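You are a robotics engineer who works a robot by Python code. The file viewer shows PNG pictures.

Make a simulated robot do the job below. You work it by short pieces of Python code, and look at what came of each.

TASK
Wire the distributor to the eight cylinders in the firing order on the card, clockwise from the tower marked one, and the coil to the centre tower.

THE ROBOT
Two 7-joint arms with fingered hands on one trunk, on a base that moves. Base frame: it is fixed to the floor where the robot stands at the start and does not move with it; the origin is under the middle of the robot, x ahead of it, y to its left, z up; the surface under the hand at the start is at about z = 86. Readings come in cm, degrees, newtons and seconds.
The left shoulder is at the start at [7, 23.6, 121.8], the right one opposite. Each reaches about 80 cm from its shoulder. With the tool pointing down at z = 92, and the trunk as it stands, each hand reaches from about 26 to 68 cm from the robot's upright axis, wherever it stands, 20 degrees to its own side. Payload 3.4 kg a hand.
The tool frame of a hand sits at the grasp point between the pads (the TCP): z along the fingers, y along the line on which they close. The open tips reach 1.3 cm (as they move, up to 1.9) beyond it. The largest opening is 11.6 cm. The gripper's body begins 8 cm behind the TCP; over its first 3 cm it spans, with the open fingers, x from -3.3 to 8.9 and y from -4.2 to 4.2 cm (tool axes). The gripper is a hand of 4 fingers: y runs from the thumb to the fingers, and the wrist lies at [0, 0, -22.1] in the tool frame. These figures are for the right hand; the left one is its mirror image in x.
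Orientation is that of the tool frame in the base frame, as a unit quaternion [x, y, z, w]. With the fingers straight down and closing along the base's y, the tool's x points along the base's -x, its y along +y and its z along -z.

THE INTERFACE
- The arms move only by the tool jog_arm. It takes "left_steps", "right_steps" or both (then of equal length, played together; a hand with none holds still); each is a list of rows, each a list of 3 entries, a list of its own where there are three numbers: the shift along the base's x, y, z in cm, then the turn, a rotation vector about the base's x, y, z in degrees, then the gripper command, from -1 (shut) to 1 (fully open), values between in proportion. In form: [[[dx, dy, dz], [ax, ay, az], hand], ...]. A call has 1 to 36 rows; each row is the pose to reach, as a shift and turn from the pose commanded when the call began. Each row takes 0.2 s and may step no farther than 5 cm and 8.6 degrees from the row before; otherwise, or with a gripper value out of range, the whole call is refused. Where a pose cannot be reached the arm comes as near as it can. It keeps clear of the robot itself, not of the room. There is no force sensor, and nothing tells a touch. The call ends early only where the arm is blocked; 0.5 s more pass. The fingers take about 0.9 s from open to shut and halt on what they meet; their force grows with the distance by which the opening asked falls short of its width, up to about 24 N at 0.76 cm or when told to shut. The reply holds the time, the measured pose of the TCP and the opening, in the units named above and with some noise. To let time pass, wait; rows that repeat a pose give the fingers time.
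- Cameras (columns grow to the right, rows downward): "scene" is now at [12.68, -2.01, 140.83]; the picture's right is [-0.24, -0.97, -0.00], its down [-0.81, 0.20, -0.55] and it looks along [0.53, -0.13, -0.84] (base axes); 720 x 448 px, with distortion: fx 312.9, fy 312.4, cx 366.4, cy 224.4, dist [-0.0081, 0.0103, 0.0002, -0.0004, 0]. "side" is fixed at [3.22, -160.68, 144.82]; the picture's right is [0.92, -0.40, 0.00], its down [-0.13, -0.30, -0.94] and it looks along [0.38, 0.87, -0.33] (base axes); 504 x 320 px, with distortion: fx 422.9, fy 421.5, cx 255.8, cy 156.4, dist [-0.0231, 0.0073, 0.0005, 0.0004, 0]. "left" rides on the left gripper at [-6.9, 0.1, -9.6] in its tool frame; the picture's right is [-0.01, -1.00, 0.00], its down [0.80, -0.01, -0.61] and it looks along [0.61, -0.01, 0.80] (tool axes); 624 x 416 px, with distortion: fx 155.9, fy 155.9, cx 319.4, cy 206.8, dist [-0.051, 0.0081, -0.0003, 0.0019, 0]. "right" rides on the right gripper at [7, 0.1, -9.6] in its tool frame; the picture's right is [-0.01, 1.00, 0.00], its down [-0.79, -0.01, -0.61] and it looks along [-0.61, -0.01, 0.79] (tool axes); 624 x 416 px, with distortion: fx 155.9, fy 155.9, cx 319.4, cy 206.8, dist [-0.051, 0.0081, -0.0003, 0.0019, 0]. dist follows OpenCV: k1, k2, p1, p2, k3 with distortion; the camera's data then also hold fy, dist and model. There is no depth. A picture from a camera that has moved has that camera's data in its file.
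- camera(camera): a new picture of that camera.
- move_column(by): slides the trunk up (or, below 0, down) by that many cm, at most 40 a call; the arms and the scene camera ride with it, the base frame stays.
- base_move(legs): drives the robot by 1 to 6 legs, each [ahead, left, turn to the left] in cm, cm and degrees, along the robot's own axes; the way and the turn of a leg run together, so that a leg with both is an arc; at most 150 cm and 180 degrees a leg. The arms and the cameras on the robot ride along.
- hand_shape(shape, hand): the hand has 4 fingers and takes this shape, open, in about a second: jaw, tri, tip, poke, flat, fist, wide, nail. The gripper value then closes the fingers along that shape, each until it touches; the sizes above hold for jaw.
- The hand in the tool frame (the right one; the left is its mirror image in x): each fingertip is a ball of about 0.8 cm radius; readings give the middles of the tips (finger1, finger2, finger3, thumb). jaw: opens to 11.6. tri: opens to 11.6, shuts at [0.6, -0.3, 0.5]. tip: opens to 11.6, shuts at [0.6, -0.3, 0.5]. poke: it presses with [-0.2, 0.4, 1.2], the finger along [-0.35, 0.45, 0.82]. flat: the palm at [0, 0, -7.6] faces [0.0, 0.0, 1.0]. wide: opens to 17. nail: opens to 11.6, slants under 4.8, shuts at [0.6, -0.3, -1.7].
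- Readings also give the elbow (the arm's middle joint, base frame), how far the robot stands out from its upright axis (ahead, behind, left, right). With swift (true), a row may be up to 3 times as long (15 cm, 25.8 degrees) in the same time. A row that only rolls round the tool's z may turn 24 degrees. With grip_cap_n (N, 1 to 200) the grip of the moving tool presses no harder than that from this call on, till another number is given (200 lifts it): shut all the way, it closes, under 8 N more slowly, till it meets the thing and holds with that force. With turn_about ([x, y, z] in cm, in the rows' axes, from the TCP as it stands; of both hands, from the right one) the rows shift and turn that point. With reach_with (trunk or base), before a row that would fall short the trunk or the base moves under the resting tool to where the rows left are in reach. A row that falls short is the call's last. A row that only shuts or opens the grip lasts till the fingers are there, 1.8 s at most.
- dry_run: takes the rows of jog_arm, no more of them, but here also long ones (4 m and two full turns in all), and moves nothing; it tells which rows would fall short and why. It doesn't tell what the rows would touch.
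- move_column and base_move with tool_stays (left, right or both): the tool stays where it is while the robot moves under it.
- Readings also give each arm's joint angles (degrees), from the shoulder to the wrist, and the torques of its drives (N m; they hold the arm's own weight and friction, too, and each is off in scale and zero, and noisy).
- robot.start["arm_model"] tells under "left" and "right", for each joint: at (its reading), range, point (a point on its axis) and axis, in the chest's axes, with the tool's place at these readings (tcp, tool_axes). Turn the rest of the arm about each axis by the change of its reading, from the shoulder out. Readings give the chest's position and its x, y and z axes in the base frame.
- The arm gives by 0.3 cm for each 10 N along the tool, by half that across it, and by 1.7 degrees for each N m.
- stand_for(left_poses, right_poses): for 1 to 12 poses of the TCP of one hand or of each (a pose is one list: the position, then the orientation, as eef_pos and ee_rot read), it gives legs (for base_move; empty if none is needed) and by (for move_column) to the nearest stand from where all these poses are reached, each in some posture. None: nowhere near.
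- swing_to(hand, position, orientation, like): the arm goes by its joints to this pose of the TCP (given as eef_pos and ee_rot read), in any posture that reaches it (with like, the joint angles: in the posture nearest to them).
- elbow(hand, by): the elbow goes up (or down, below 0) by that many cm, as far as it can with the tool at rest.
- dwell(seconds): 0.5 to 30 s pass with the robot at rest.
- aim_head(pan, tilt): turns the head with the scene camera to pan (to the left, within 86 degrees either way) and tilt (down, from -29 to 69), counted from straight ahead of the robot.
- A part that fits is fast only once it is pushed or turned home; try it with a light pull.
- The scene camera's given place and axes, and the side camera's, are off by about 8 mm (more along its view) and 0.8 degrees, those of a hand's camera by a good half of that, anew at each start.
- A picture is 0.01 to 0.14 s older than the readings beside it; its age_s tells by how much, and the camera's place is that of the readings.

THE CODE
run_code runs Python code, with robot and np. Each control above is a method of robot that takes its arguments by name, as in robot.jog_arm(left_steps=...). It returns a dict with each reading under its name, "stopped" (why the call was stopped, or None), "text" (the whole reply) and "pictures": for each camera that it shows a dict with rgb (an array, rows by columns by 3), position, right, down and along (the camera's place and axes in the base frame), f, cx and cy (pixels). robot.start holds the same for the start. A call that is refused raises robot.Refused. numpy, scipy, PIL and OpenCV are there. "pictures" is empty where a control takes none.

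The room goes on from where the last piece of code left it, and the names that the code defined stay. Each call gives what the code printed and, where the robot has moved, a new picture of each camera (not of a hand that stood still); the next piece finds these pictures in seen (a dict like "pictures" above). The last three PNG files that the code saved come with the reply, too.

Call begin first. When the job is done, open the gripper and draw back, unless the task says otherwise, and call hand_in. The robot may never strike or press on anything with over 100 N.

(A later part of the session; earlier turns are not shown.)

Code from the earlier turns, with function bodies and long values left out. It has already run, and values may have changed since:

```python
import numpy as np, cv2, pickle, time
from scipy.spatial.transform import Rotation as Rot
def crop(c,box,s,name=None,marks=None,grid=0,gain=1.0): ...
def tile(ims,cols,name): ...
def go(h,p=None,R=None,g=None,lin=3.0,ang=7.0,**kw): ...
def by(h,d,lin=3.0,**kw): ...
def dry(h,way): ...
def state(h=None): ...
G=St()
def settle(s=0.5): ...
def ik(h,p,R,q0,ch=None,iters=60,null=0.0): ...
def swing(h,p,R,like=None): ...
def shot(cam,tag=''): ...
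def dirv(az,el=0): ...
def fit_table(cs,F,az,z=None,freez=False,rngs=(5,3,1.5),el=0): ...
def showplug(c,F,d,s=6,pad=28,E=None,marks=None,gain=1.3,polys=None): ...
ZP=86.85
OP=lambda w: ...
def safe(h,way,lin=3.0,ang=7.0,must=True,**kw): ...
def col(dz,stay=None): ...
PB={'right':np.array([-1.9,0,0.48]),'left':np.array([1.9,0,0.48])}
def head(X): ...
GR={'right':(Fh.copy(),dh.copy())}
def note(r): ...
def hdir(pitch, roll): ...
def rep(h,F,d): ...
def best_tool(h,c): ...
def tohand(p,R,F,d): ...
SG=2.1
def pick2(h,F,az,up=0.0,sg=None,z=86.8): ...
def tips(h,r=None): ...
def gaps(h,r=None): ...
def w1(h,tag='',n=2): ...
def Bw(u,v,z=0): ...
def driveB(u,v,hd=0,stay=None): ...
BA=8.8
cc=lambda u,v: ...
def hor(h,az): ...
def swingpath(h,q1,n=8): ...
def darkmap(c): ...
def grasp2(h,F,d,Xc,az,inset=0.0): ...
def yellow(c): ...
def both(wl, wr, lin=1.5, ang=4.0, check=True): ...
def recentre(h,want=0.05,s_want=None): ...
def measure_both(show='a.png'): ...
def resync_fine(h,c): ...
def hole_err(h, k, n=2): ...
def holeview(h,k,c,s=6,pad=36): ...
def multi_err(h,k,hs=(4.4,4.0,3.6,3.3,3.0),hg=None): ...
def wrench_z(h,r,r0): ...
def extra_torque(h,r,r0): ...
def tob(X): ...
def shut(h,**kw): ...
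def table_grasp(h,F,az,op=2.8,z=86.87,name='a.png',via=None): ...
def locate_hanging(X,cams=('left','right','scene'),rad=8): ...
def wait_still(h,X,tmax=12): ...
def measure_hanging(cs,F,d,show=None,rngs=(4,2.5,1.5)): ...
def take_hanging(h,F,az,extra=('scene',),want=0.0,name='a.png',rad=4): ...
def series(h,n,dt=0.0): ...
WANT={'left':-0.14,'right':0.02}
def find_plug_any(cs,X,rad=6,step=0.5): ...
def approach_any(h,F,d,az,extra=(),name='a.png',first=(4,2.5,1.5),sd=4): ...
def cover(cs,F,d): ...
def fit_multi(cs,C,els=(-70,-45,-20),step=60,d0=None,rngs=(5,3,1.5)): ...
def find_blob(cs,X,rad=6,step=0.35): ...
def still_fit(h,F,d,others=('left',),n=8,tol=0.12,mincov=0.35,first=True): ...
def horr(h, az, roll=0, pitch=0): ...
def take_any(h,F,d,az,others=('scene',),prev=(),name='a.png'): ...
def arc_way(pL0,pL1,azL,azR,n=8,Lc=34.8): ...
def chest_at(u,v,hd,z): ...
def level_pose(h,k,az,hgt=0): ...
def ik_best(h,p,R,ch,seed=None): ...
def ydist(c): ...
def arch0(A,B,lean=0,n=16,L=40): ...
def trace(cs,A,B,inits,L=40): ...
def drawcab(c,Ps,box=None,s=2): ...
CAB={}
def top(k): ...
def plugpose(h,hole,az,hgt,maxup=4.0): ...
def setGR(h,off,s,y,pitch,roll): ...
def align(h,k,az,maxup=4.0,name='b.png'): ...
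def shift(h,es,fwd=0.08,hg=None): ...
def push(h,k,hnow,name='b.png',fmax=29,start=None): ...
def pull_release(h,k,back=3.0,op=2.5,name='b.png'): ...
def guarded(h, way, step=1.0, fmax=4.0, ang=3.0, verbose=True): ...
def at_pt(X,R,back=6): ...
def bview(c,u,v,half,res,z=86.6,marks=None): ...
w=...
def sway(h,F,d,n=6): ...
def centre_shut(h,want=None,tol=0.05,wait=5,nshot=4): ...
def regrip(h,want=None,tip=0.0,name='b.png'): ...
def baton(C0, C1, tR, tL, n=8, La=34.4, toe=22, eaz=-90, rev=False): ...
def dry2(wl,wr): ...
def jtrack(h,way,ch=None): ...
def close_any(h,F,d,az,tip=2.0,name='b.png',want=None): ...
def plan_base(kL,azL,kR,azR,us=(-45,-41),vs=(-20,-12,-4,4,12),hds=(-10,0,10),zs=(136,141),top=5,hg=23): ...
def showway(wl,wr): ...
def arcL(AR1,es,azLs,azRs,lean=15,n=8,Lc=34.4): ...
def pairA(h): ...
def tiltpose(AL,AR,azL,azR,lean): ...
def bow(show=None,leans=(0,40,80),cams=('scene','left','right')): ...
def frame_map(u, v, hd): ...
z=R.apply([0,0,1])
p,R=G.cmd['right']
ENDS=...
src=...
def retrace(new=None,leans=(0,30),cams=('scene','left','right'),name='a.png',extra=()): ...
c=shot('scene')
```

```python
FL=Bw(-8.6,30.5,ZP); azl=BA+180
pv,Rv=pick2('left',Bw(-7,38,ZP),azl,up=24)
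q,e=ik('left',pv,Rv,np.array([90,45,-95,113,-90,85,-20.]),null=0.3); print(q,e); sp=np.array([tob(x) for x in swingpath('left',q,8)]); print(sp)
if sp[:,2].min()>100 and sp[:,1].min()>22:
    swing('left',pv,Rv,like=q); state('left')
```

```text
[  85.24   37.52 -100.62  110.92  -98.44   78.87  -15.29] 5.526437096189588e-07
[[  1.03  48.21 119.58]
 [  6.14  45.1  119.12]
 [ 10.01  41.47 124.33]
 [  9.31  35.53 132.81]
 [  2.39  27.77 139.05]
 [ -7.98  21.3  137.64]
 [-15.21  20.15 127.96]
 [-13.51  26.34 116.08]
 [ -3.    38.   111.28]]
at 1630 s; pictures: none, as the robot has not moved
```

```python
swing('left',pv,Rv,like=q); state('left')
p,R=pick2('left',FL,azl,up=4); print(dry('left',[(p,R,0),(p-[0,0,4],R,0)])[:200])
table_grasp('left',FL,azl)
src='''
def lift_way(h,ptop,az,fr=((0,0.2,0),(0.25,0.48,0.2),(0.6,0.72,0.55),(0.88,0.88,0.85),(1,1,1))):
    p0,R0=G.cmd[h]; Rf=horr(h,az,178); rv=(Rf*R0.inv()).as_rotvec(); w=[]
    for a,b,c in fr:
        p=p0+(ptop-p0)*[a,a,b]; w.append((p,Rot.from_rotvec(rv*c)*R0,None))
    return w
'''
open('lib44.py','w').write(src); exec(src)
w=lift_way('left',Bw(10,30.5,142),-64); print(dry('left',[(a,b,-1) for a,b,c in w])[:200]); print(jtrack('left',w)); state('left')
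```

```text
left p [ 29.52  31.55 111.37] dcmd [0.13 0.03 0.09] dang [-0.12  0.11  0.15] open 2.99 jaw J [82.7, 38.8, -98.2, 111.7, -100.1, 80.2, -15.6] elb [13.94, 57.62, 139.27]
t 1633.8 base [-9.72, 15.08, 8.8] chest [-9.1, 15.04, 142.39]
every row is in reach
left fingertips at the last pose, as now bent (base frame): [[30.5, 26.4, 86.8], [26.7, 25.8, 86.8], [27.4, 21.3, 86.8], [31.2, 21.9, 86.8]]
plug [25.06 23.23 86.85] 190.4 (25, 0.16)
Traceback (most recent call last):
  File "code177", line 3, in <module>
    table_grasp('left',FL,azl)
    ~~~~~~~~~~~^^^^^^^^^^^^^^^
RuntimeError: poor plug fit
at 1637 s; pictures: scene, right, left, side, a.png
```

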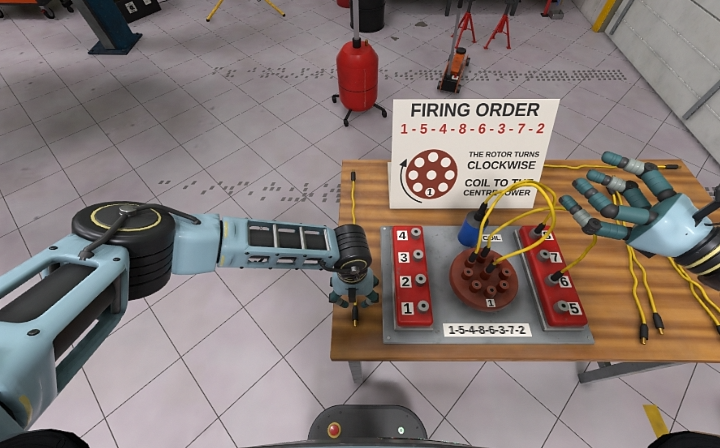

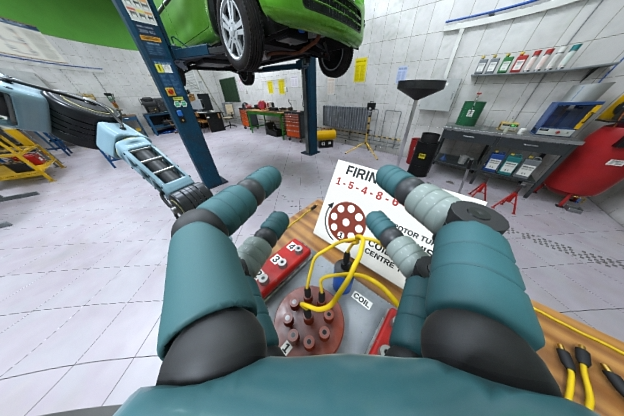

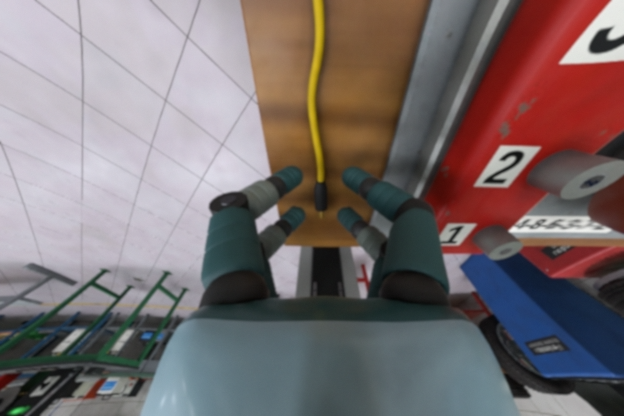

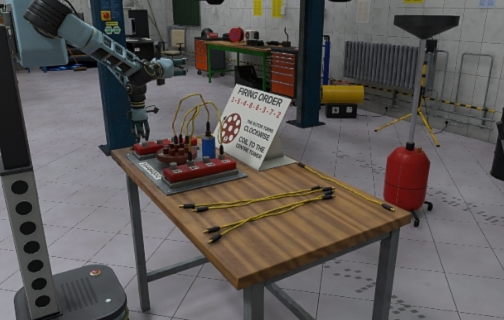

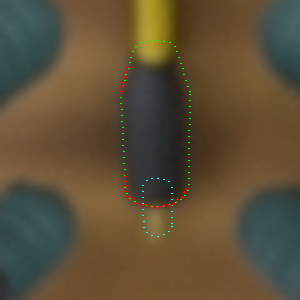

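```python
src='''
def bright(c,g=1.4):
    if c['cam']!='left': return c
    c=dict(c); c['rgb']=np.clip(c['rgb']*g,0,255).astype(np.uint8); return c
def table_grasp(h,F,az,op=2.8,z=86.87,name='a.png',via=None):
    F=np.array([F[0],F[1],ZP]); p,R=pick2(h,F,az,up=4); safe(h,([(p+[0,0,6],R,OP(op))] if G.cmd[h][0][2]>p[2]+3 else [])+[(p,R,OP(op))],lin=2.5); settle()
    c=bright(shot(h)); F,az,el,E,q=fit_table([c],F,az,rngs=(7,4,2,1.5)); print('plug',tob(F),round(az-BA,1),q); ims=[showplug(c,F,dirv(az),5,30,E=E[0])]
    if q[0]<40 or q[1]>0.25: tile(ims,1,name); raise RuntimeError('poor plug fit')
    p,R=pick2(h,F,az,up=1.0,z=z); go(h,p,R,lin=1); c=bright(shot(h)); pt,Rt=best_tool(h,c); F2,az2,el,E,q=fit_table([c],F,az,rngs=(2.5,1.5))
    if q[0]<30: F2,az2=F,az
    e=pt-p; p,R=pick2(h,(F+F2)/2,az2,z=z); r0=G.last; go(h,p-e*[0.8,0.8,0.6],R,lin=0.5); settle(); print('touch force',wrench_z(h,G.last,r0).round(1))
    c=shot(h); pt,Rt=best_tool(h,c); GR[h]=tohand(pt,Rt,F2,dirv(az2)); print('table',rep(h,*GR[h])); ims.append(w1(h,'open').resize((300,300)))
    print(shut(h),tips(h).ravel()); ims.append(w1(h,'shut').resize((300,300)))
    g=gaps(h)
    if not(2.1<g[0]<2.7 and 1.45<g[1]<2.15): tile(ims,4,name); raise RuntimeError('grip not as expected')
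    by(h,[0,0,3],lin=0.7); ims.append(w1(h,'lifted').resize((300,300))); tile(ims,4,name)
def lift_way(h,ptop,az,fr=((0,0.2,0),(0.25,0.48,0.2),(0.6,0.72,0.55),(0.88,0.88,0.85),(1,1,1))):
    p0,R0=G.cmd[h]; Rf=horr(h,az,178); rv=(Rf*R0.inv()).as_rotvec(); w=[]
    for a,b,c in fr:
        p=p0+(ptop-p0)*[a,a,b]; w.append((p,Rot.from_rotvec(rv*c)*R0,None))
    return w
'''
open('lib44.py','w').write(src); exec(src)
table_grasp('left',np.array([25.06,23.23,ZP]),190.4)
w=lift_way('left',Bw(10,30.5,142),-64); print(dry('left',[(a,b,-1) for a,b,c in w])[:200]); print(jtrack('left',w)); state('left')
```

```text
plug [-8.7  30.53 86.85] 182.5 (44, 0.22)
touch force [ 0.1 -0.9  0.4]
table off 0.03 s 1.87 y -0.05 pitch 89.8 roll -0.2 tip [ 5.12 -0.06  0.52]
open 1640.4 off -0.11 s 1.99 y -0.11 pitch 89.4 roll -0.0 tip [ 5.24 -0.11  0.4 ] (4.24, 4.33) 0.03
(2.27, 1.66) [-1.86  0.88  0.6   1.89  1.2   0.35  1.89 -1.07  0.39 -1.77 -0.78  0.58]
shut 1642.8 off -0.08 s 1.96 y -0.16 pitch 89.8 roll 0.3 tip [ 5.21 -0.15  0.41] (2.27, 1.66) 0.01
lifted 1644.4 off -0.03 s 1.92 y -0.11 pitch 91.5 roll 0.3 tip [ 5.17 -0.09  0.36] (2.27, 1.66) 0.03
every row is in reach
left fingertips at the last pose, as now bent (base frame): [[42.9, 25.1, 140.1], [42.7, 25.1, 143.9], [44.6, 26.4, 143.9], [44.3, 26.0, 140.2]]
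[[  72.   21. -104.   96. -110.   72.   -8.    0.]
 [  78.   34.  -87.   99.  -84.   74.   -8.    0.]
 [  73.   46.  -71.   96.  -57.   62.    3.    0.]
 [  65.   53.  -64.  104.  -44.   35.   21.    0.]
 [  71.   57.  -69.  112.  -45.   14.   41.    0.]]
left p [28.84 23.94 90.43] dcmd [-0.07  0.08  0.08] dang [ 0.34  0.03 -0.05] open 0.06 jaw J [61.4, 14.1, -109.3, 78.9, -115.8, 61.3, -12.5] elb [16.06, 46.8, 128.46]
t 1644.4 base [-9.72, 15.08, 8.8] chest [-9.22, 14.95, 142.17]
at 1644 s; pictures: scene, left, side, a.png
```

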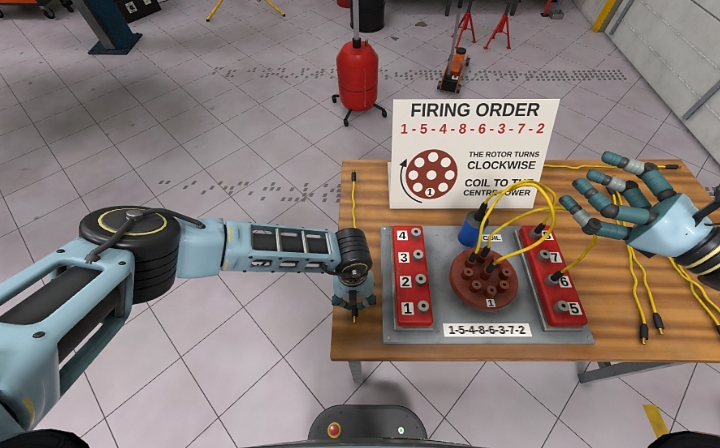

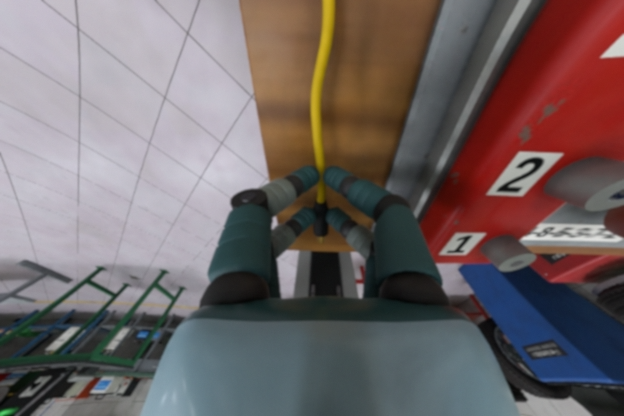

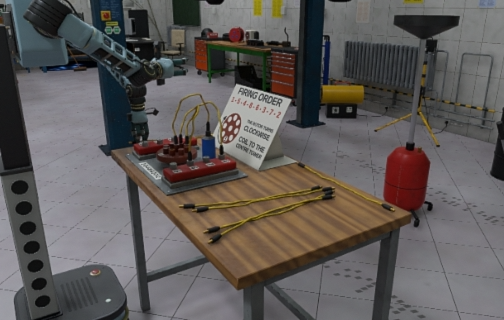

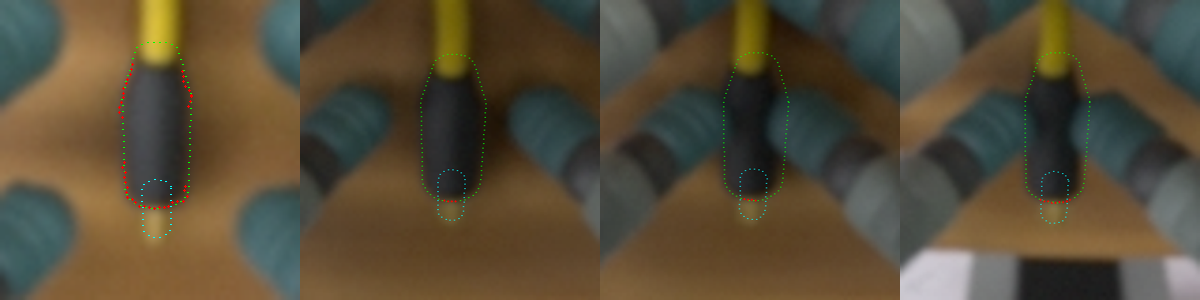

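```python
by('left',[0,0,-2.9],lin=0.6); go('left',g=OP(2.6)); r0=G.last; by('left',[0,0,-0.25],lin=0.15); print(wrench_z('left',G.last,r0), best_tool('left',shot('left'))[0])
print(shut('left'),tips('left').ravel()); print(wrench_z('left',G.last,r0))
by('left',[0,0,3],lin=0.7); print(gaps('left')); crop(shot('left'),(280,150,360,250),6,'a.png',gain=1.6)
```

```text
[-0.01  0.42  3.86] [28.95 23.88 87.35]
(2.26, 1.73) [-1.86  0.98  0.43  1.97  1.21  0.4   1.92 -1.05  0.47 -1.74 -0.75  0.67]
[ 0.41 -1.23  5.12]
(2.26, 1.73)
at 1652 s; pictures: scene, side, a.png
```

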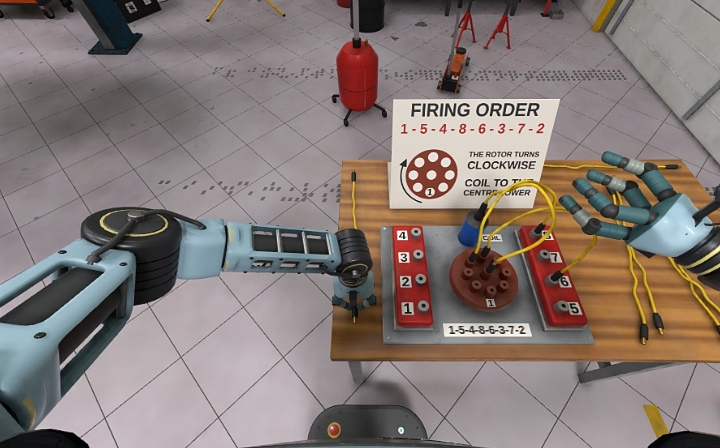

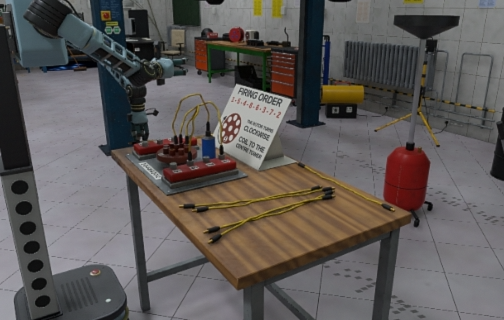

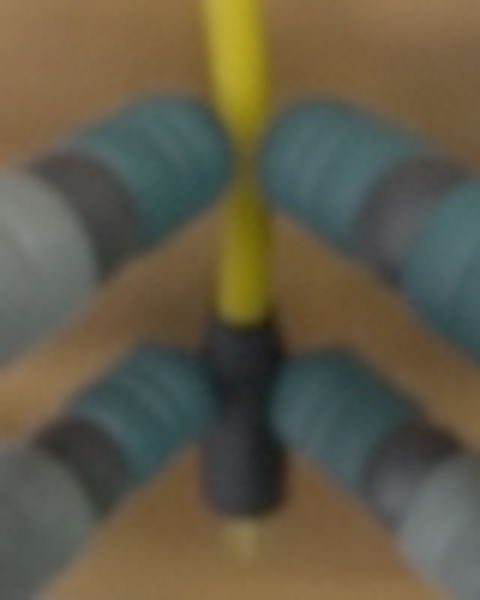

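```python
w=lift_way('left',Bw(10,29.5,142),-66)
safe('left',w[:2],lin=0.9,ang=3.5); print(gaps('left'))
if gaps('left')[1]>1.45:
    safe('left',w[2:],lin=0.8,ang=3.5); print(gaps('left'))
head(Bw(10,28,112)); state()
```

```text
(2.32, 1.73)
(2.36, 1.87)
left p [ 43.64  25.06 142.08] dcmd [ 0.1  -0.05  0.08] dang [ 0.12 -0.05 -0.28] open 0.17 jaw J [70.5, 54.7, -66.9, 110.4, -45.3, 16.7, 40.2] elb [7.86, 62.89, 137.07]
right p [ 38.37 -10.28 126.44] dcmd [ 0.04 -0.12 -0.06] dang [0.15 0.07 0.33] open 5.96 jaw J [62.5, 107.6, -99.0, 120.5, 39.5, 41.4, 120.9] elb [-0.01, -34.58, 144.22]
t 1667.7 base [-9.72, 15.08, 8.8] chest [-9.05, 15.02, 141.94]
at 1668 s; pictures: scene, right, left, side
```

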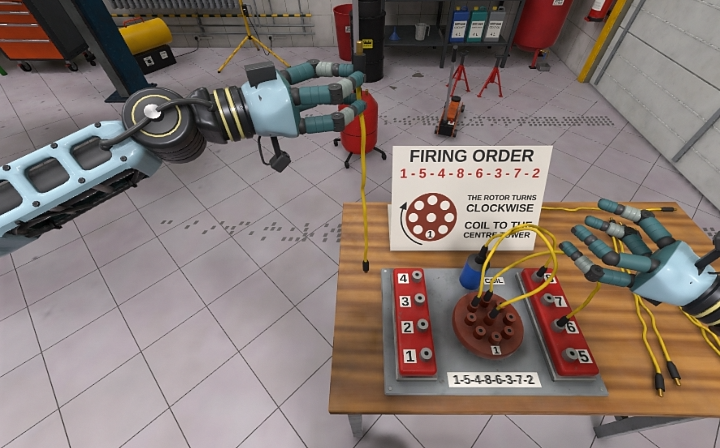

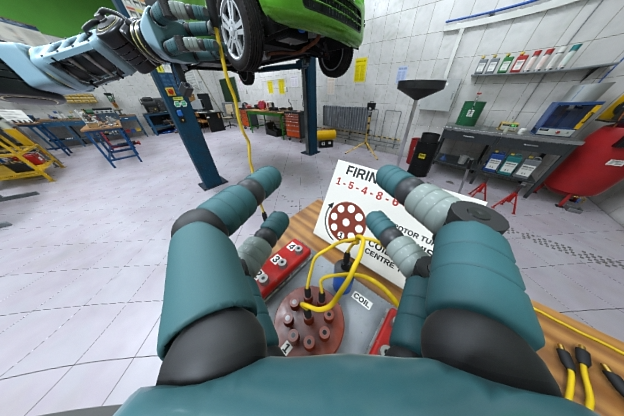

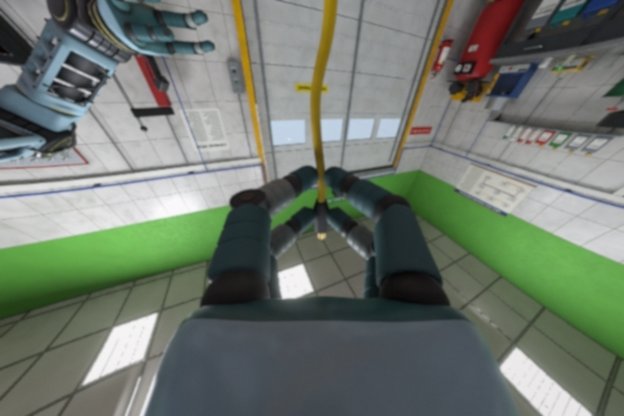

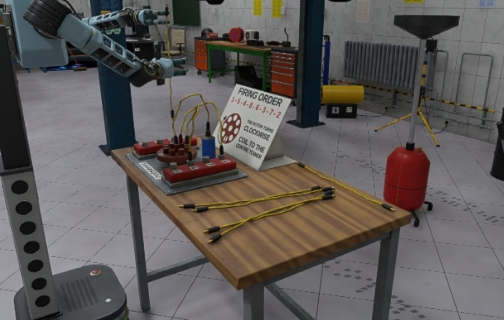

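```python
GR['left']=(PB['left']+SG*hdir(90,0)+[0,0,0.3],hdir(90,0)); w1('left').save('b.png')
src='''
def reach_hanging(h,az,X,via=None,wait=6):
    R=hor(h,az); p=X+[0,0,4]-R.apply([0,0,9.5])
    safe(h,(via or [])+[(p,R,OP(8))],lin=2.5); settle(wait)
    cs=[shot(h),shot('scene')]
    C=find_blob(cs,X+[0,0,1.7],rad=5); F,d,cv=fit_multi(cs,C,d0=np.array([0,0,-1.]))
    tile([showplug(c,F,d,5,34) for c in cs],4,'a.png')
    if cv[0]<0.4: raise RuntimeError('plug not found')
    return F,d
def grab_hanging(h,az,F,d,wait=7,move=True):
    if move:
        p,R=grasp2(h,F,d,F-5.9*d,az,0); safe(h,[(p-R.apply([0,0,2]),R,OP(6))],lin=1.2)
    settle(wait)
    F,d,cs=still_fit(h,F,d,others=('scene',))
    tile([showplug(c,F,d,5,34) for c in cs],4,'a.png')
    if d[2]>-0.9: raise RuntimeError('plug hangs tilted')
    close_any(h,F,d,az)
'''
open('lib45.py','w').write(src); exec(src)
F,d=reach_hanging('right',38,Bw(10,29.5,98.8),via=[(Bw(2,22,124),hor('right',38),OP(8))]); print(tob(F)); state('right')
```

```text
1667.7 off 0.63 s 2.49 y -0.09 pitch 84.7 roll 0.4 tip [ 5.66 -0.07  1.47] (2.36, 1.87) 0.11
  multi [44.12 24.34 99.16] [-140.9  -89.3] cover [0.91 0.58] y 0.64
[10.45 28.65 99.16]
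right p [ 37.22  18.27 102.81] dcmd [0.18 0.09 0.01] dang [0.07 0.03 0.46] open 7.85 jaw J [47.8, 35.9, -115.7, 88.0, 95.7, 57.7, 55.2] elb [19.26, -18.32, 125.39]
t 1683.9 base [-9.72, 15.08, 8.8] chest [-9.03, 15.17, 142.25]
at 1684 s; pictures: scene, right, side, b.png, a.png
```

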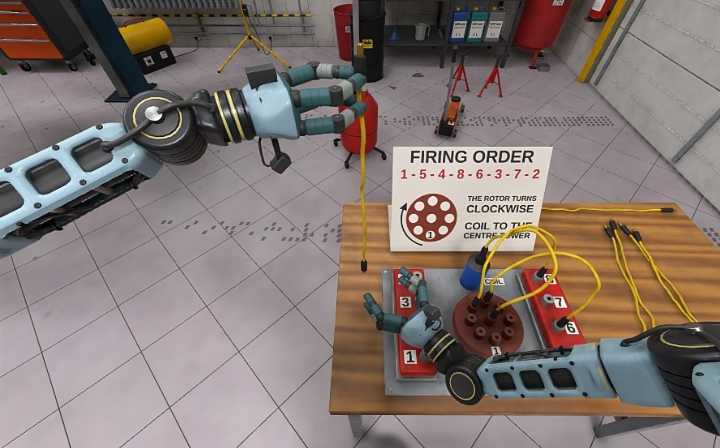

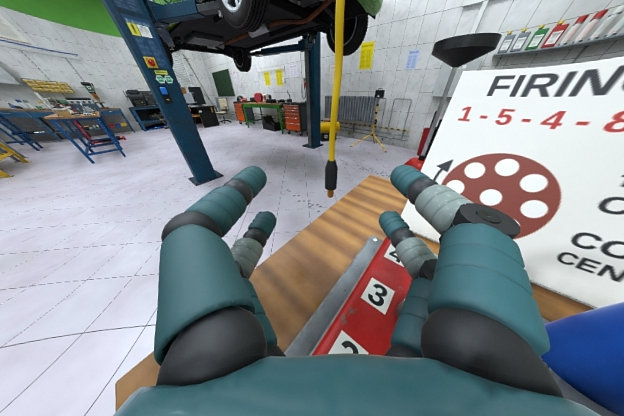

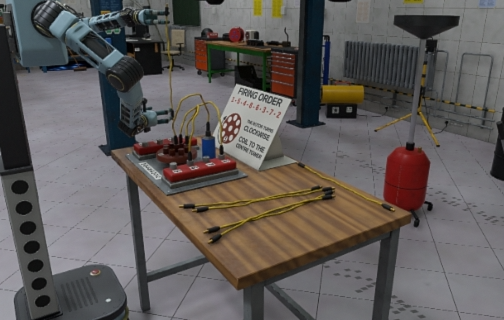

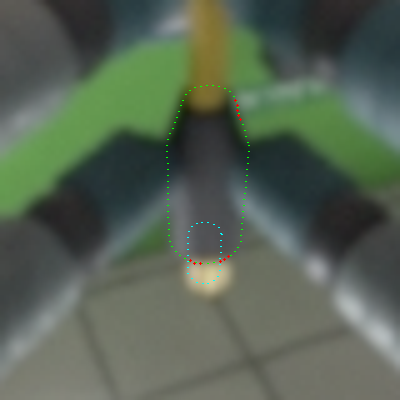

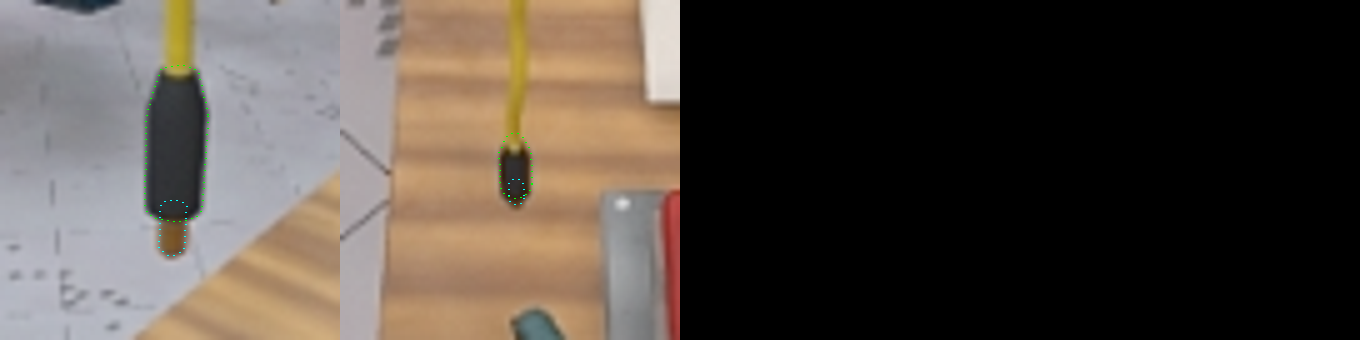

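```python
grab_hanging('right',38,F,d)
C0=(pairA('left')+pairA('right'))/2; print(tob(C0),np.linalg.norm(pairA('left')-pairA('right')))
wl,wr=baton(Bw(10,30,121.8),C0,(55,5,-38),(-30,8,66),rev=True); showway(wl,wr); print(dry2(wl[:5],wr[:5])); print(jtrack('left',wl)); print(jtrack('right',wr))
```

```text
still 2 [44.12 24.33 99.07] [-130.7  -88.4] cover [0.88 0.67]
  pred off -0.16 s 2.07 y -0.15 pitch -88.1 roll 0.0 tip [-5.33 -0.15  0.44]
  open [-0.03  2.03  0.37] spread 0.34 [-88.1   0.8] ([90], 0.05)
  open [0.14 2.14 0.  ] spread 0.01 [-89.9   0.6] ([87], 0.05)
  open [-0.    2.16 -0.04] spread 0.02 [-89.4   0.7] ([89], 0.04)
(2.34, 1.83) [ 1.87  0.97  0.57 -1.93  1.06  0.4  -1.81 -1.28  0.38  1.86 -0.86  0.49]
shut 1715.7 off -0.18 s 2.08 y -0.12 pitch -92.6 roll -5.3 tip [-5.31 -0.44  0.14] (2.34, 1.83) 0.08
[ 10.54  28.82 122.54] 35.12704931133265
[ 10.3  29.3 141.6] [ 0.41 -0.91  0.  ] | [ 10.2  28.5 103.4] [ 0.79  0.62 -0.  ]
[ 10.3  36.4 140. ] [ 0.62 -0.77  0.16] | [ 10.3  21.6 104.9] [ 0.88  0.47 -0.04]
[ 10.4  42.5 135.8] [ 0.77 -0.6   0.22] | [ 10.4  15.7 108.9] [ 0.92  0.38 -0.  ]
[ 10.5  46.6 129.5] [ 0.87 -0.46  0.2 ] | [ 10.5  11.9 115.1] [0.93 0.36 0.05]
[ 10.5  48.1 122.2] [ 0.92 -0.37  0.13] | [ 10.5  10.7 122.2] [0.92 0.37 0.08]
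[ 10.4  46.9 114.9] [ 0.94 -0.33  0.11] | [ 10.4  12.2 129.3] [0.89 0.43 0.13]
[ 10.2  43.1 108.6] [ 0.95 -0.32  0.06] | [ 10.2  16.3 135.4] [0.83 0.53 0.15]
[  9.9  37.2 104.3] [ 0.93 -0.38  0.  ] | [  9.9  22.4 139.5] [0.73 0.67 0.12]
[  9.6  30.2 102.7] [ 0.87 -0.5   0.  ] | [  9.7  29.6 140.9] [0.57 0.82 0.  ]
every row is in reach
left 
[[ 70.  53. -67. 109. -47.  16.  39.   0.]
 [ 42.  61. -46. 120. -40.   3.  35.   0.]
 [ 10.  54. -20. 124. -35.  -2.  36.   0.]
 [ -6.  42. -10. 122. -31.  -0.  41.   0.]
 [-12.  32.  -8. 116. -23.   2.  49.   0.]
 [-13.  20.  -9. 105. -16.  10.  55.   0.]
 [-12.  13. -14.  94.  -8.  14.  63.   0.]
 [ -7.  10. -21.  85.   1.  15.  74.   0.]
 [  1.  11. -33.  76.  10.  18.  89.   0.]]
[[  49.   24. -109.   73.   98.   49.   60.    0.]
 [  48.   36. -105.   86.  107.   51.   29.    0.]
 [  50.   46. -104.   96.  110.   54.    3.    0.]
 [  55.   57. -103.  107.  111.   53.  -22.    0.]
 [  62.   66. -102.  118.  115.   49.  -50.    0.]
 [  69.   70. -100.  125.  121.   43.  -79.    0.]
 [  78.   69.  -98.  129.  130.   36. -107.    0.]
 [  90.   62. -101.  126.  139.   27. -129.    0.]
 [ 104.   50. -108.  118.  143.   16. -137.    0.]]
at 1716 s; pictures: scene, right, side, a.png, b.png
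```

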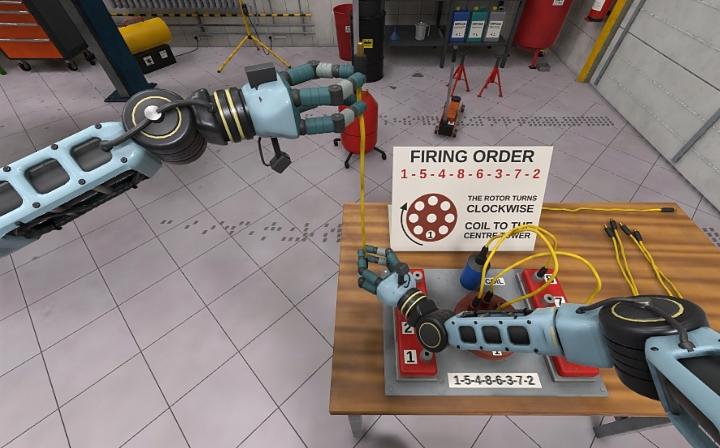

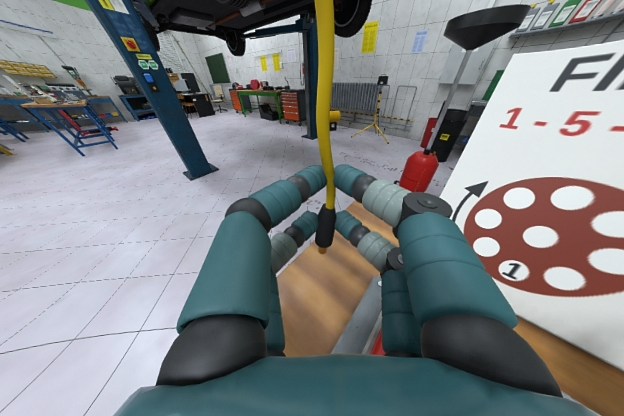

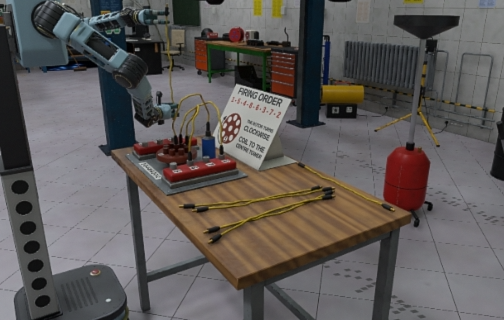

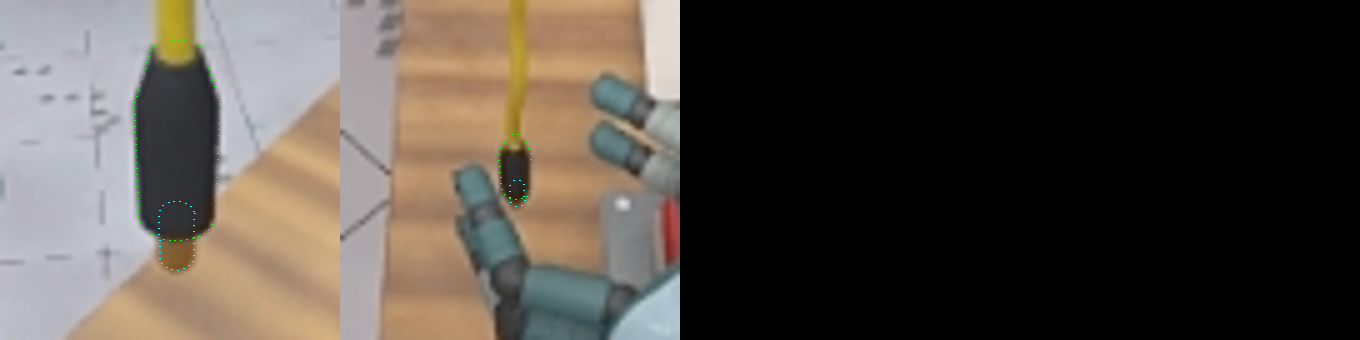

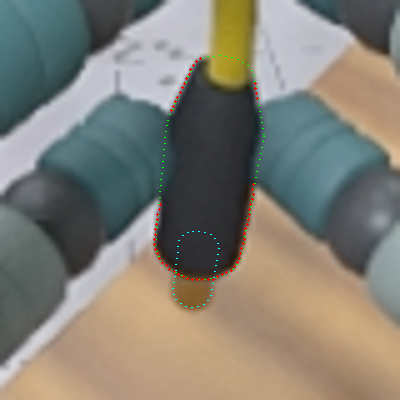

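```python
regrip('right',0.06); print(gaps('left'))
```

```text
open [ 0.    2.17 -0.06] spread 0.01 [-89.8   0.6] ([92], 0.04)
  open [0.01 2.06 0.02] spread 0.00 [-89.1   0.7] ([92], 0.05)
  open [0.   2.05 0.02] spread 0.01 [-89.    0.7] ([90], 0.04)
  open [0.11 2.08 0.02] spread 0.01 [-89.    0.7] ([91], 0.05)
(2.45, 1.88) [ 1.8   0.99  0.52 -1.88  1.21  0.39 -1.83 -1.24  0.39  1.81 -0.89  0.67]
shut 1736.2 off 0.02 s 2.04 y -0.12 pitch -92.3 roll -3.7 tip [-5.28 -0.33  0.37] (2.45, 1.88) 0.07
(2.36, 1.87)
at 1736 s; pictures: scene, side, b.png
```

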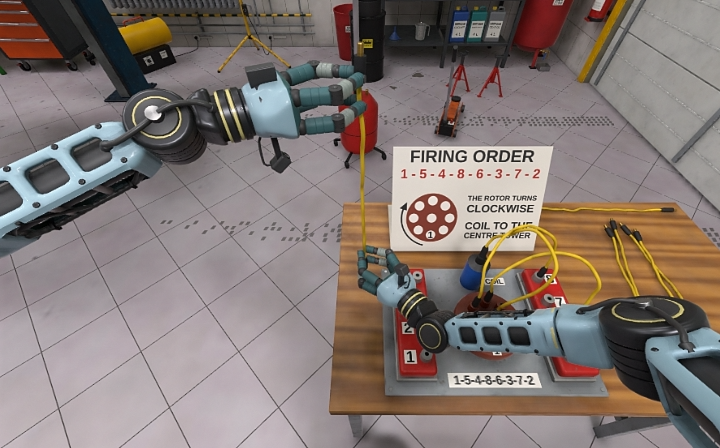

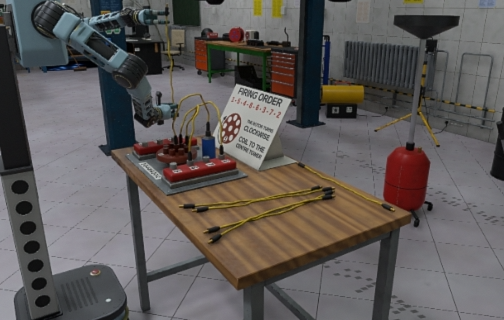

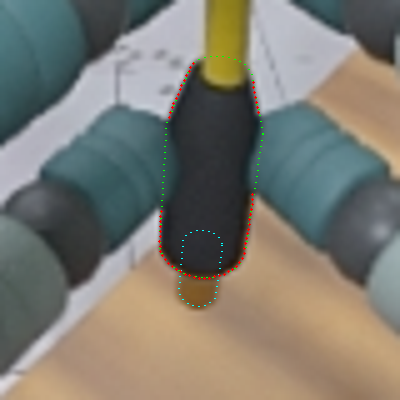

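```python
WANT['right']=0.07
src='''
def do_baton(Cend,rev):
    C0=(pairA('left')+pairA('right'))/2
    wl,wr=baton(Cend,C0,(55,5,-38),(-30,8,66),rev=True) if rev else baton(C0,Cend,(66,8,-30),(-38,5,55))
    both(wl[:5],wr[:5],lin=1.2,ang=4); print(gaps('left'),gaps('right'))
    both(wl[5:],wr[5:],lin=1.2,ang=4); print(gaps('left'),gaps('right')); state()
def let_hang(h):
    by(h,[0,0,-0.7],lin=0.3); go(h,g=OP(6)); p,R=G.cmd[h]; go(h,p-R.apply([0,0,2]),lin=0.7); settle(8)
    cs=[shot(h),shot('scene')]
    C=find_blob(cs,p+[0,0,-2],rad=3.5,step=0.25); F,d,cv=fit_multi(cs,C,d0=np.array([0,0,-1.]))
    tile([showplug(c,F,d,5,34) for c in cs],4,'a.png')
    if cv[0]<0.4: raise RuntimeError('plug not found')
    return F,d
'''
open('lib46.py','w').write(src); exec(src)
do_baton(Bw(10,30,121.8),True)
F,d=let_hang('left')
```

```text
(1.39, 1.87) (2.45, 1.88)
(1.28, 1.64) (2.58, 1.88)
left p [ 43.08  25.96 102.83] dcmd [0.06 0.18 0.13] dang [0.09 0.06 0.1 ] open 0.0 jaw J [0.5, 11.0, -32.8, 77.0, 10.9, 18.2, 89.0] elb [-4.06, 43.54, 114.77]
right p [ 43.31  25.21 140.79] dcmd [ 0.06  0.04 -0.11] dang [ 0.   -0.   -0.51] open 0.2 jaw J [112.2, 47.1, -116.6, 118.7, 137.1, 19.9, -126.8] elb [22.61, -22.41, 148.72]
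t 1749.8 base [-9.72, 15.08, 8.8] chest [-9.14, 15.15, 142.21]
  multi [44.35 25.41 97.68] [161.6 -86.5] cover [0.84 0.55] y 0.65
at 1762 s; pictures: scene, right, left, side, a.png
```

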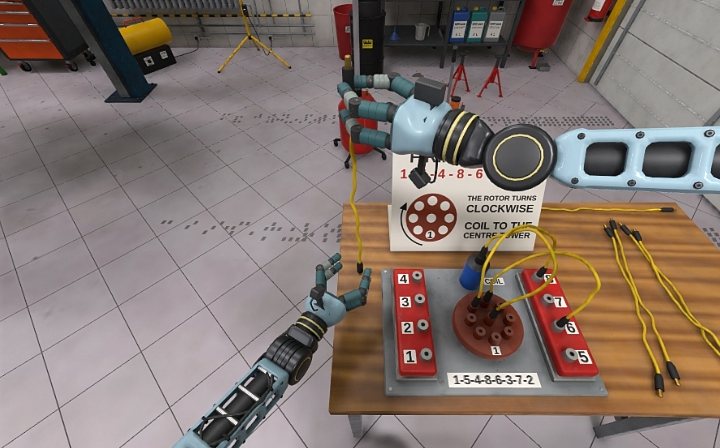

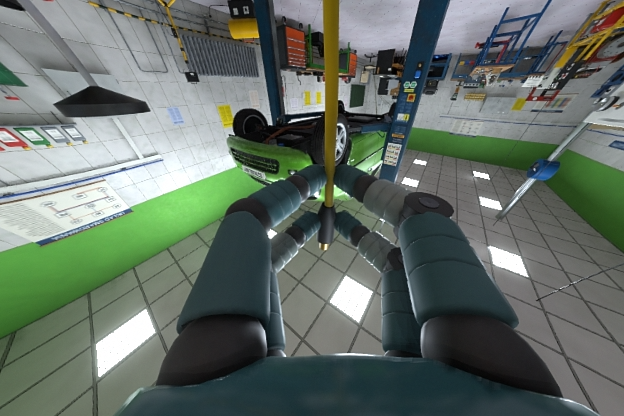

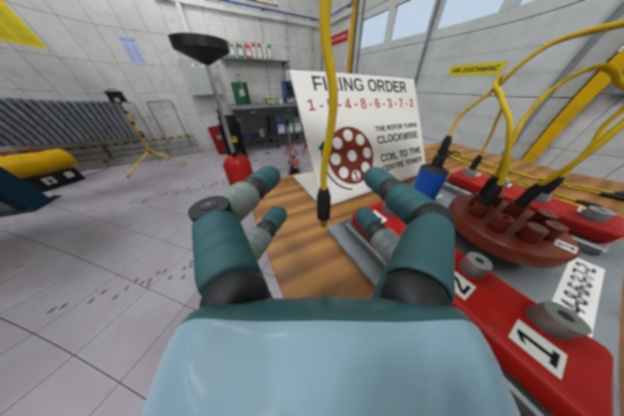

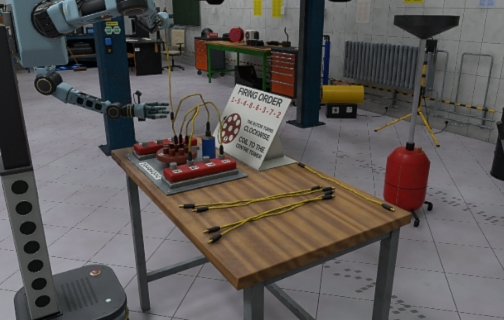

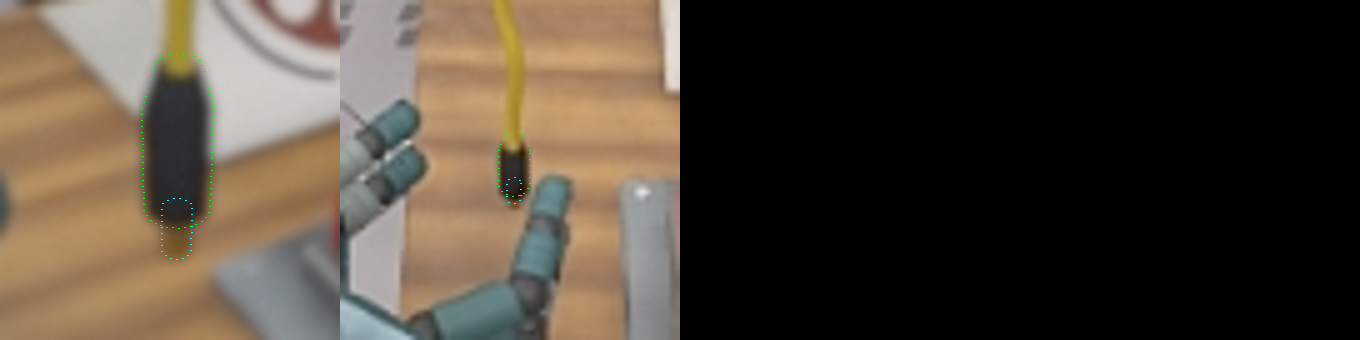

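```python
r=note(robot.elbow(hand='left',by=8)); state('left')
grab_hanging('left',-35,F,d,wait=3)
plan_base('c3',-80,'T6',42,us=(-45,-41),vs=(-8,0,8,16,24),hds=(-20,-10,0))
```

```text
left p [ 41.1   26.52 102.1 ] dcmd [-0.05  0.02  0.1 ] dang [0.19 0.13 0.17] open 5.97 jaw J [40.4, 30.2, -102.2, 79.0, 99.0, 53.8, 51.0] elb [7.72, 53.1, 122.59]
t 1764.1 base [-9.72, 15.08, 8.8] chest [-9.09, 15.19, 142.21]
  still 3 [44.34 25.56 97.83] [ 21.6 -89.7] cover [0.84 0.75]
  pred off 0.07 s 2.12 y -0.02 pitch 87.8 roll 0.0 tip [ 5.37 -0.01  0.68]
  open [ 0.09  2.18 -0.03] spread 0.01 [88.9  0. ] ([79], 0.03)
  open [-0.07  2.16 -0.05] spread 0.04 [89.7 -0.1] ([81], 0.03)
(2.43, 1.83) [-1.87  0.92  0.51  1.82  1.24  0.49  1.91 -1.19  0.41 -1.93 -0.91  0.52]
shut 1781.8 off 0.10 s 2.26 y -0.09 pitch 94.0 roll 1.4 tip [5.51 0.   0.33] (2.43, 1.83) 0.1
31 -45 24 -20 136 [  52.   42. -109.   72.   49.   51.  103.] [  55.   36. -110.   60.   45.   54.  113.]
30 -45 16 -10 136 [  55.   38. -112.   64.   39.   58.  114.] [  49.   47. -105.   80.   58.   47.   93.]
28 -41 24 -20 136 [  49.   46. -108.   81.   51.   48.   95.] [  54.   44. -110.   71.   45.   53.  108.]
28 -41 24 -20 141 [  44.   37. -108.   66.   50.   55.   98.] [  48.   34. -110.   53.   45.   61.  110.]
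27 -45 8 -10 136 [  54.   45. -113.   62.   34.   66.  118.] [  46.   40. -102.   83.   67.   41.   79.]
at 1782 s; pictures: scene, right, left, side, a.png, b.png
```

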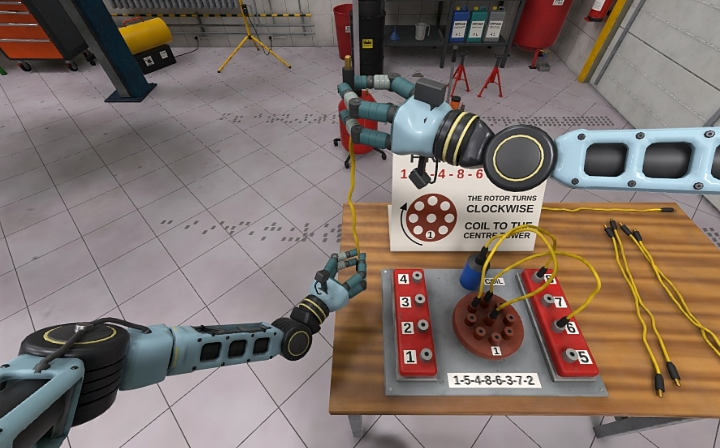

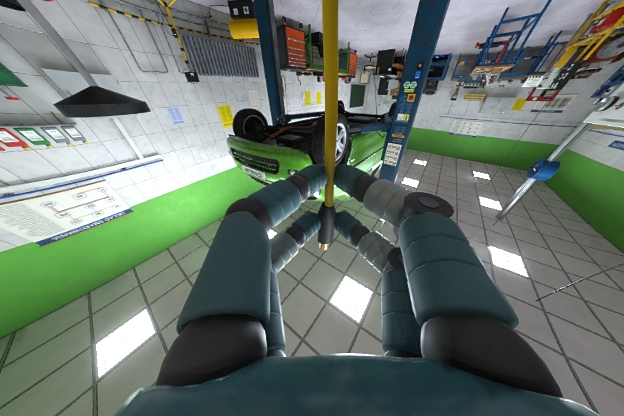

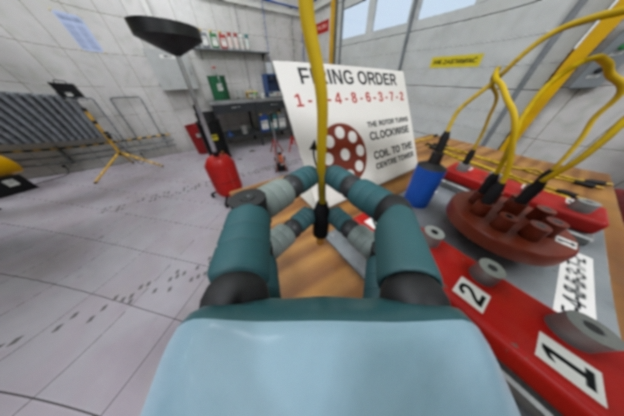

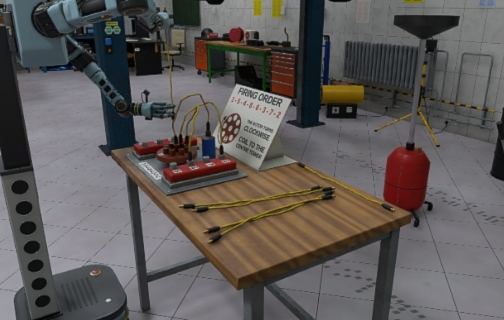

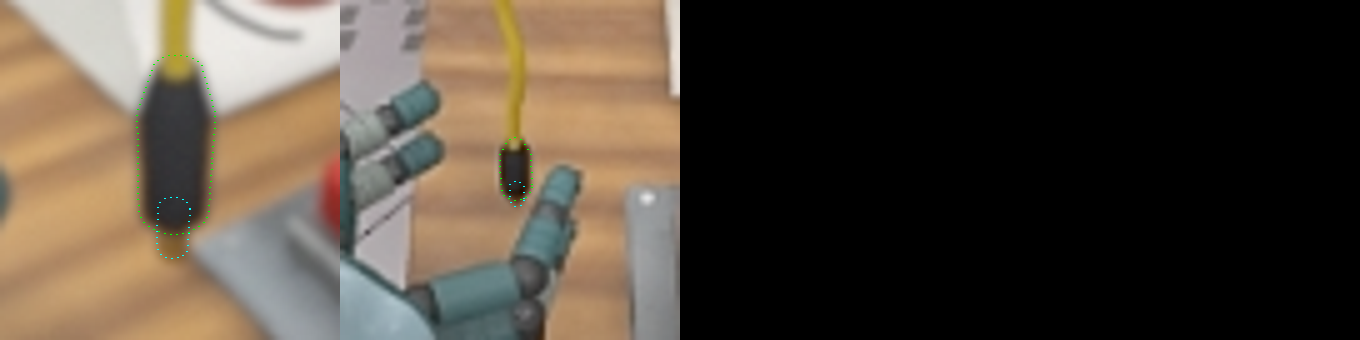

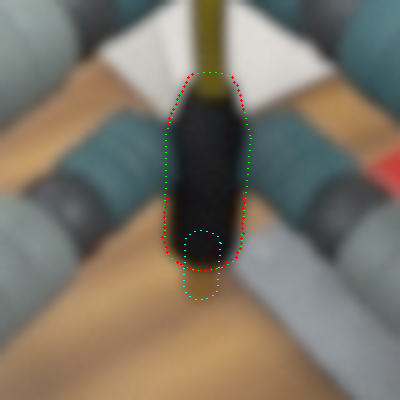

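```python
src='''
def arcR(AL1,es,azRs,azLs,lean=12,n=8,Lc=34.4):
    # right hand on top; es: direction left end -> right end
    AL0=pairA('left'); wl=[];wr=[]; up=np.array([0,0,1.]); I=lambda s,v: np.interp(s,np.linspace(0,1,len(v)),v)
    for i in range(1,n+1):
        s=i/n; th=np.pi*s; ea=I(s,es); e=dirv(ea+BA); f=dirv(ea+90+BA); ax=np.cross(up,f); T=Rot.from_rotvec(ax*np.radians(lean*min(1,2*s))); t=T.apply(up)
        A=AL0+(AL1-AL0)*s; R=T*hor('left',I(s,azLs)); wl.append((A-R.apply([-1.9,0,.48]),R))
        R=Rot.from_rotvec(ax*np.radians(lean*max(0,2*s-1)))*horr('right',I(s,azRs),180*(1-s))
        wr.append((A+Lc/th*((1-np.cos(th))*e+np.sin(th)*t)-R.apply([1.9,0,.48]),R))
    return wl,wr
'''
open('lib47.py','w').write(src); exec(src)
wl,wr=arcR(Bw(8,38,124),(-35,-65,-92),(55,42,30,32,46),(-35,-62)); showway(wl,wr); print(dry2(wl[:5],wr[:5])); print(jtrack('left',wl)); print(jtrack('right',wr))
```

```text
[ 10.2  30.9 104.3] [ 0.78 -0.62 -0.  ] | [ 17.   26.6 141.4] [ 0.66  0.75 -0.  ]
[  9.8  31.9 106.8] [ 0.75 -0.67 -0.01] | [ 21.6  22.6 140.9] [ 0.74  0.67 -0.  ]
[  9.3  32.9 109.4] [ 0.7  -0.71 -0.03] | [ 23.8  18.1 138.6] [0.81 0.59 0.  ]
[  8.9  34.  112. ] [ 0.66 -0.75 -0.06] | [ 23.4  14.  135.2] [ 0.87  0.5  -0.  ]
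[  8.5  35.1 114.5] [ 0.61 -0.79 -0.07] | [ 20.4  11.1 131.5] [ 0.86  0.51 -0.05]
[  8.1  36.2 117.1] [ 0.56 -0.82 -0.08] | [ 16.   10.5 127.7] [ 0.84  0.53 -0.1 ]
[  7.7  37.3 119.6] [ 0.51 -0.85 -0.09] | [ 11.2  12.2 124.4] [ 0.77  0.63 -0.13]
[  7.4  38.4 122.2] [ 0.46 -0.88 -0.1 ] | [  6.5  15.8 122.2] [ 0.68  0.72 -0.14]
every row is in reach
left 
[[  46.   32. -103.   78.   90.   45.   65.    0.]
 [  49.   39. -102.   85.   88.   41.   70.    0.]
 [  53.   45. -102.   92.   85.   36.   76.    0.]
 [  57.   50. -103.   98.   80.   31.   84.    0.]
 [  62.   55. -104.  101.   73.   28.   93.    0.]
 [  69.   59. -107.  104.   63.   26.  105.    0.]
 [  76.   62. -112.  106.   52.   26.  118.    0.]
 [  85.   65. -117.  108.   41.   27.  132.    0.]]
[[ 104.   46. -108.  106.  138.   13. -107.    0.]
 [  99.   46. -104.   99.  143.   12.  -92.    0.]
 [  92.   50.  -99.   96.  145.   13.  -76.    0.]
 [  83.   55.  -94.  100.  146.   18.  -60.    0.]
 [  72.   62.  -86.  105.  143.   14.  -40.    0.]
 [  60.   68.  -78.  113.  141.   14.  -19.    0.]
 [  35.   70.  -58.  117.  129.    6.   10.    0.]
 [  19.   67.  -45.  122.  132.   -0.   26.    0.]]
at 1782 s; pictures: scene, side
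```

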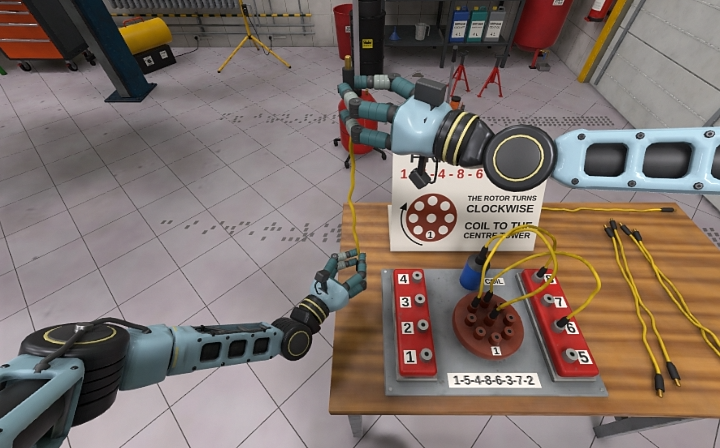

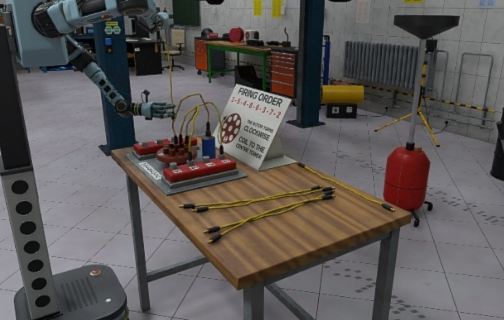

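```python
both(wl[:5],wr[:5],lin=1.2,ang=4); both(wl[5:],wr[5:],lin=1.2,ang=4); settle(); measure_both(); P=bow(); state()
fm=frame_map(-47,14,-10)
a,b=tiltpose(Bw(-3,10.5,124),Bw(-7,-9,124),-76,42,10); print(dry2([fm(a)],[fm(b)])); print(tob(fm(a)[0]),tob(fm(b)[0]))
```

```text
left own   off 0.10 s 2.40 y -0.06 pitch 89.8 roll -0.1 tip [ 5.65 -0.07  0.6 ] (2.43, 1.83)
left multi off -0.07 s 2.10 y -0.09 pitch 93.2 roll 1.3 tip [ 5.34 -0.02  0.22] ([31, 9, 25], 0.22)
right own   off 0.23 s 2.10 y -0.08 pitch -89.2 roll -2.9 tip [-5.34 -0.26  0.77] (2.4, 1.88)
right multi off 0.11 s 2.01 y -0.10 pitch -87.3 roll -2.7 tip [-5.25 -0.26  0.75] ([58, 34, 22], 0.15)
bow lean 22 height 9.8 out 3.9 cost 1.4
left p [ 39.51  33.63 122.09] dcmd [-0.08  0.09 -0.1 ] dang [-0.14  0.21 -0.03] open 0.27 jaw J [92.1, 63.6, -125.5, 107.8, 47.4, 29.8, 127.4] elb [4.47, 64.74, 141.05]
right p [ 42.24  11.1  122.19] dcmd [ 0.04  0.08 -0.02] dang [ 0.17 -0.24  0.39] open 0.18 jaw J [18.6, 66.8, -44.9, 121.7, 150.1, -0.5, 6.9] elb [10.64, -30.13, 130.91]
t 1794.4 base [-9.72, 15.08, 8.8] chest [-9.17, 15.18, 142.27]
every row is in reach
left 
[ -0.75  32.38 122.16] [ -1.4   11.66 122.18]
at 1794 s; pictures: scene, right, left, side, a.png
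```

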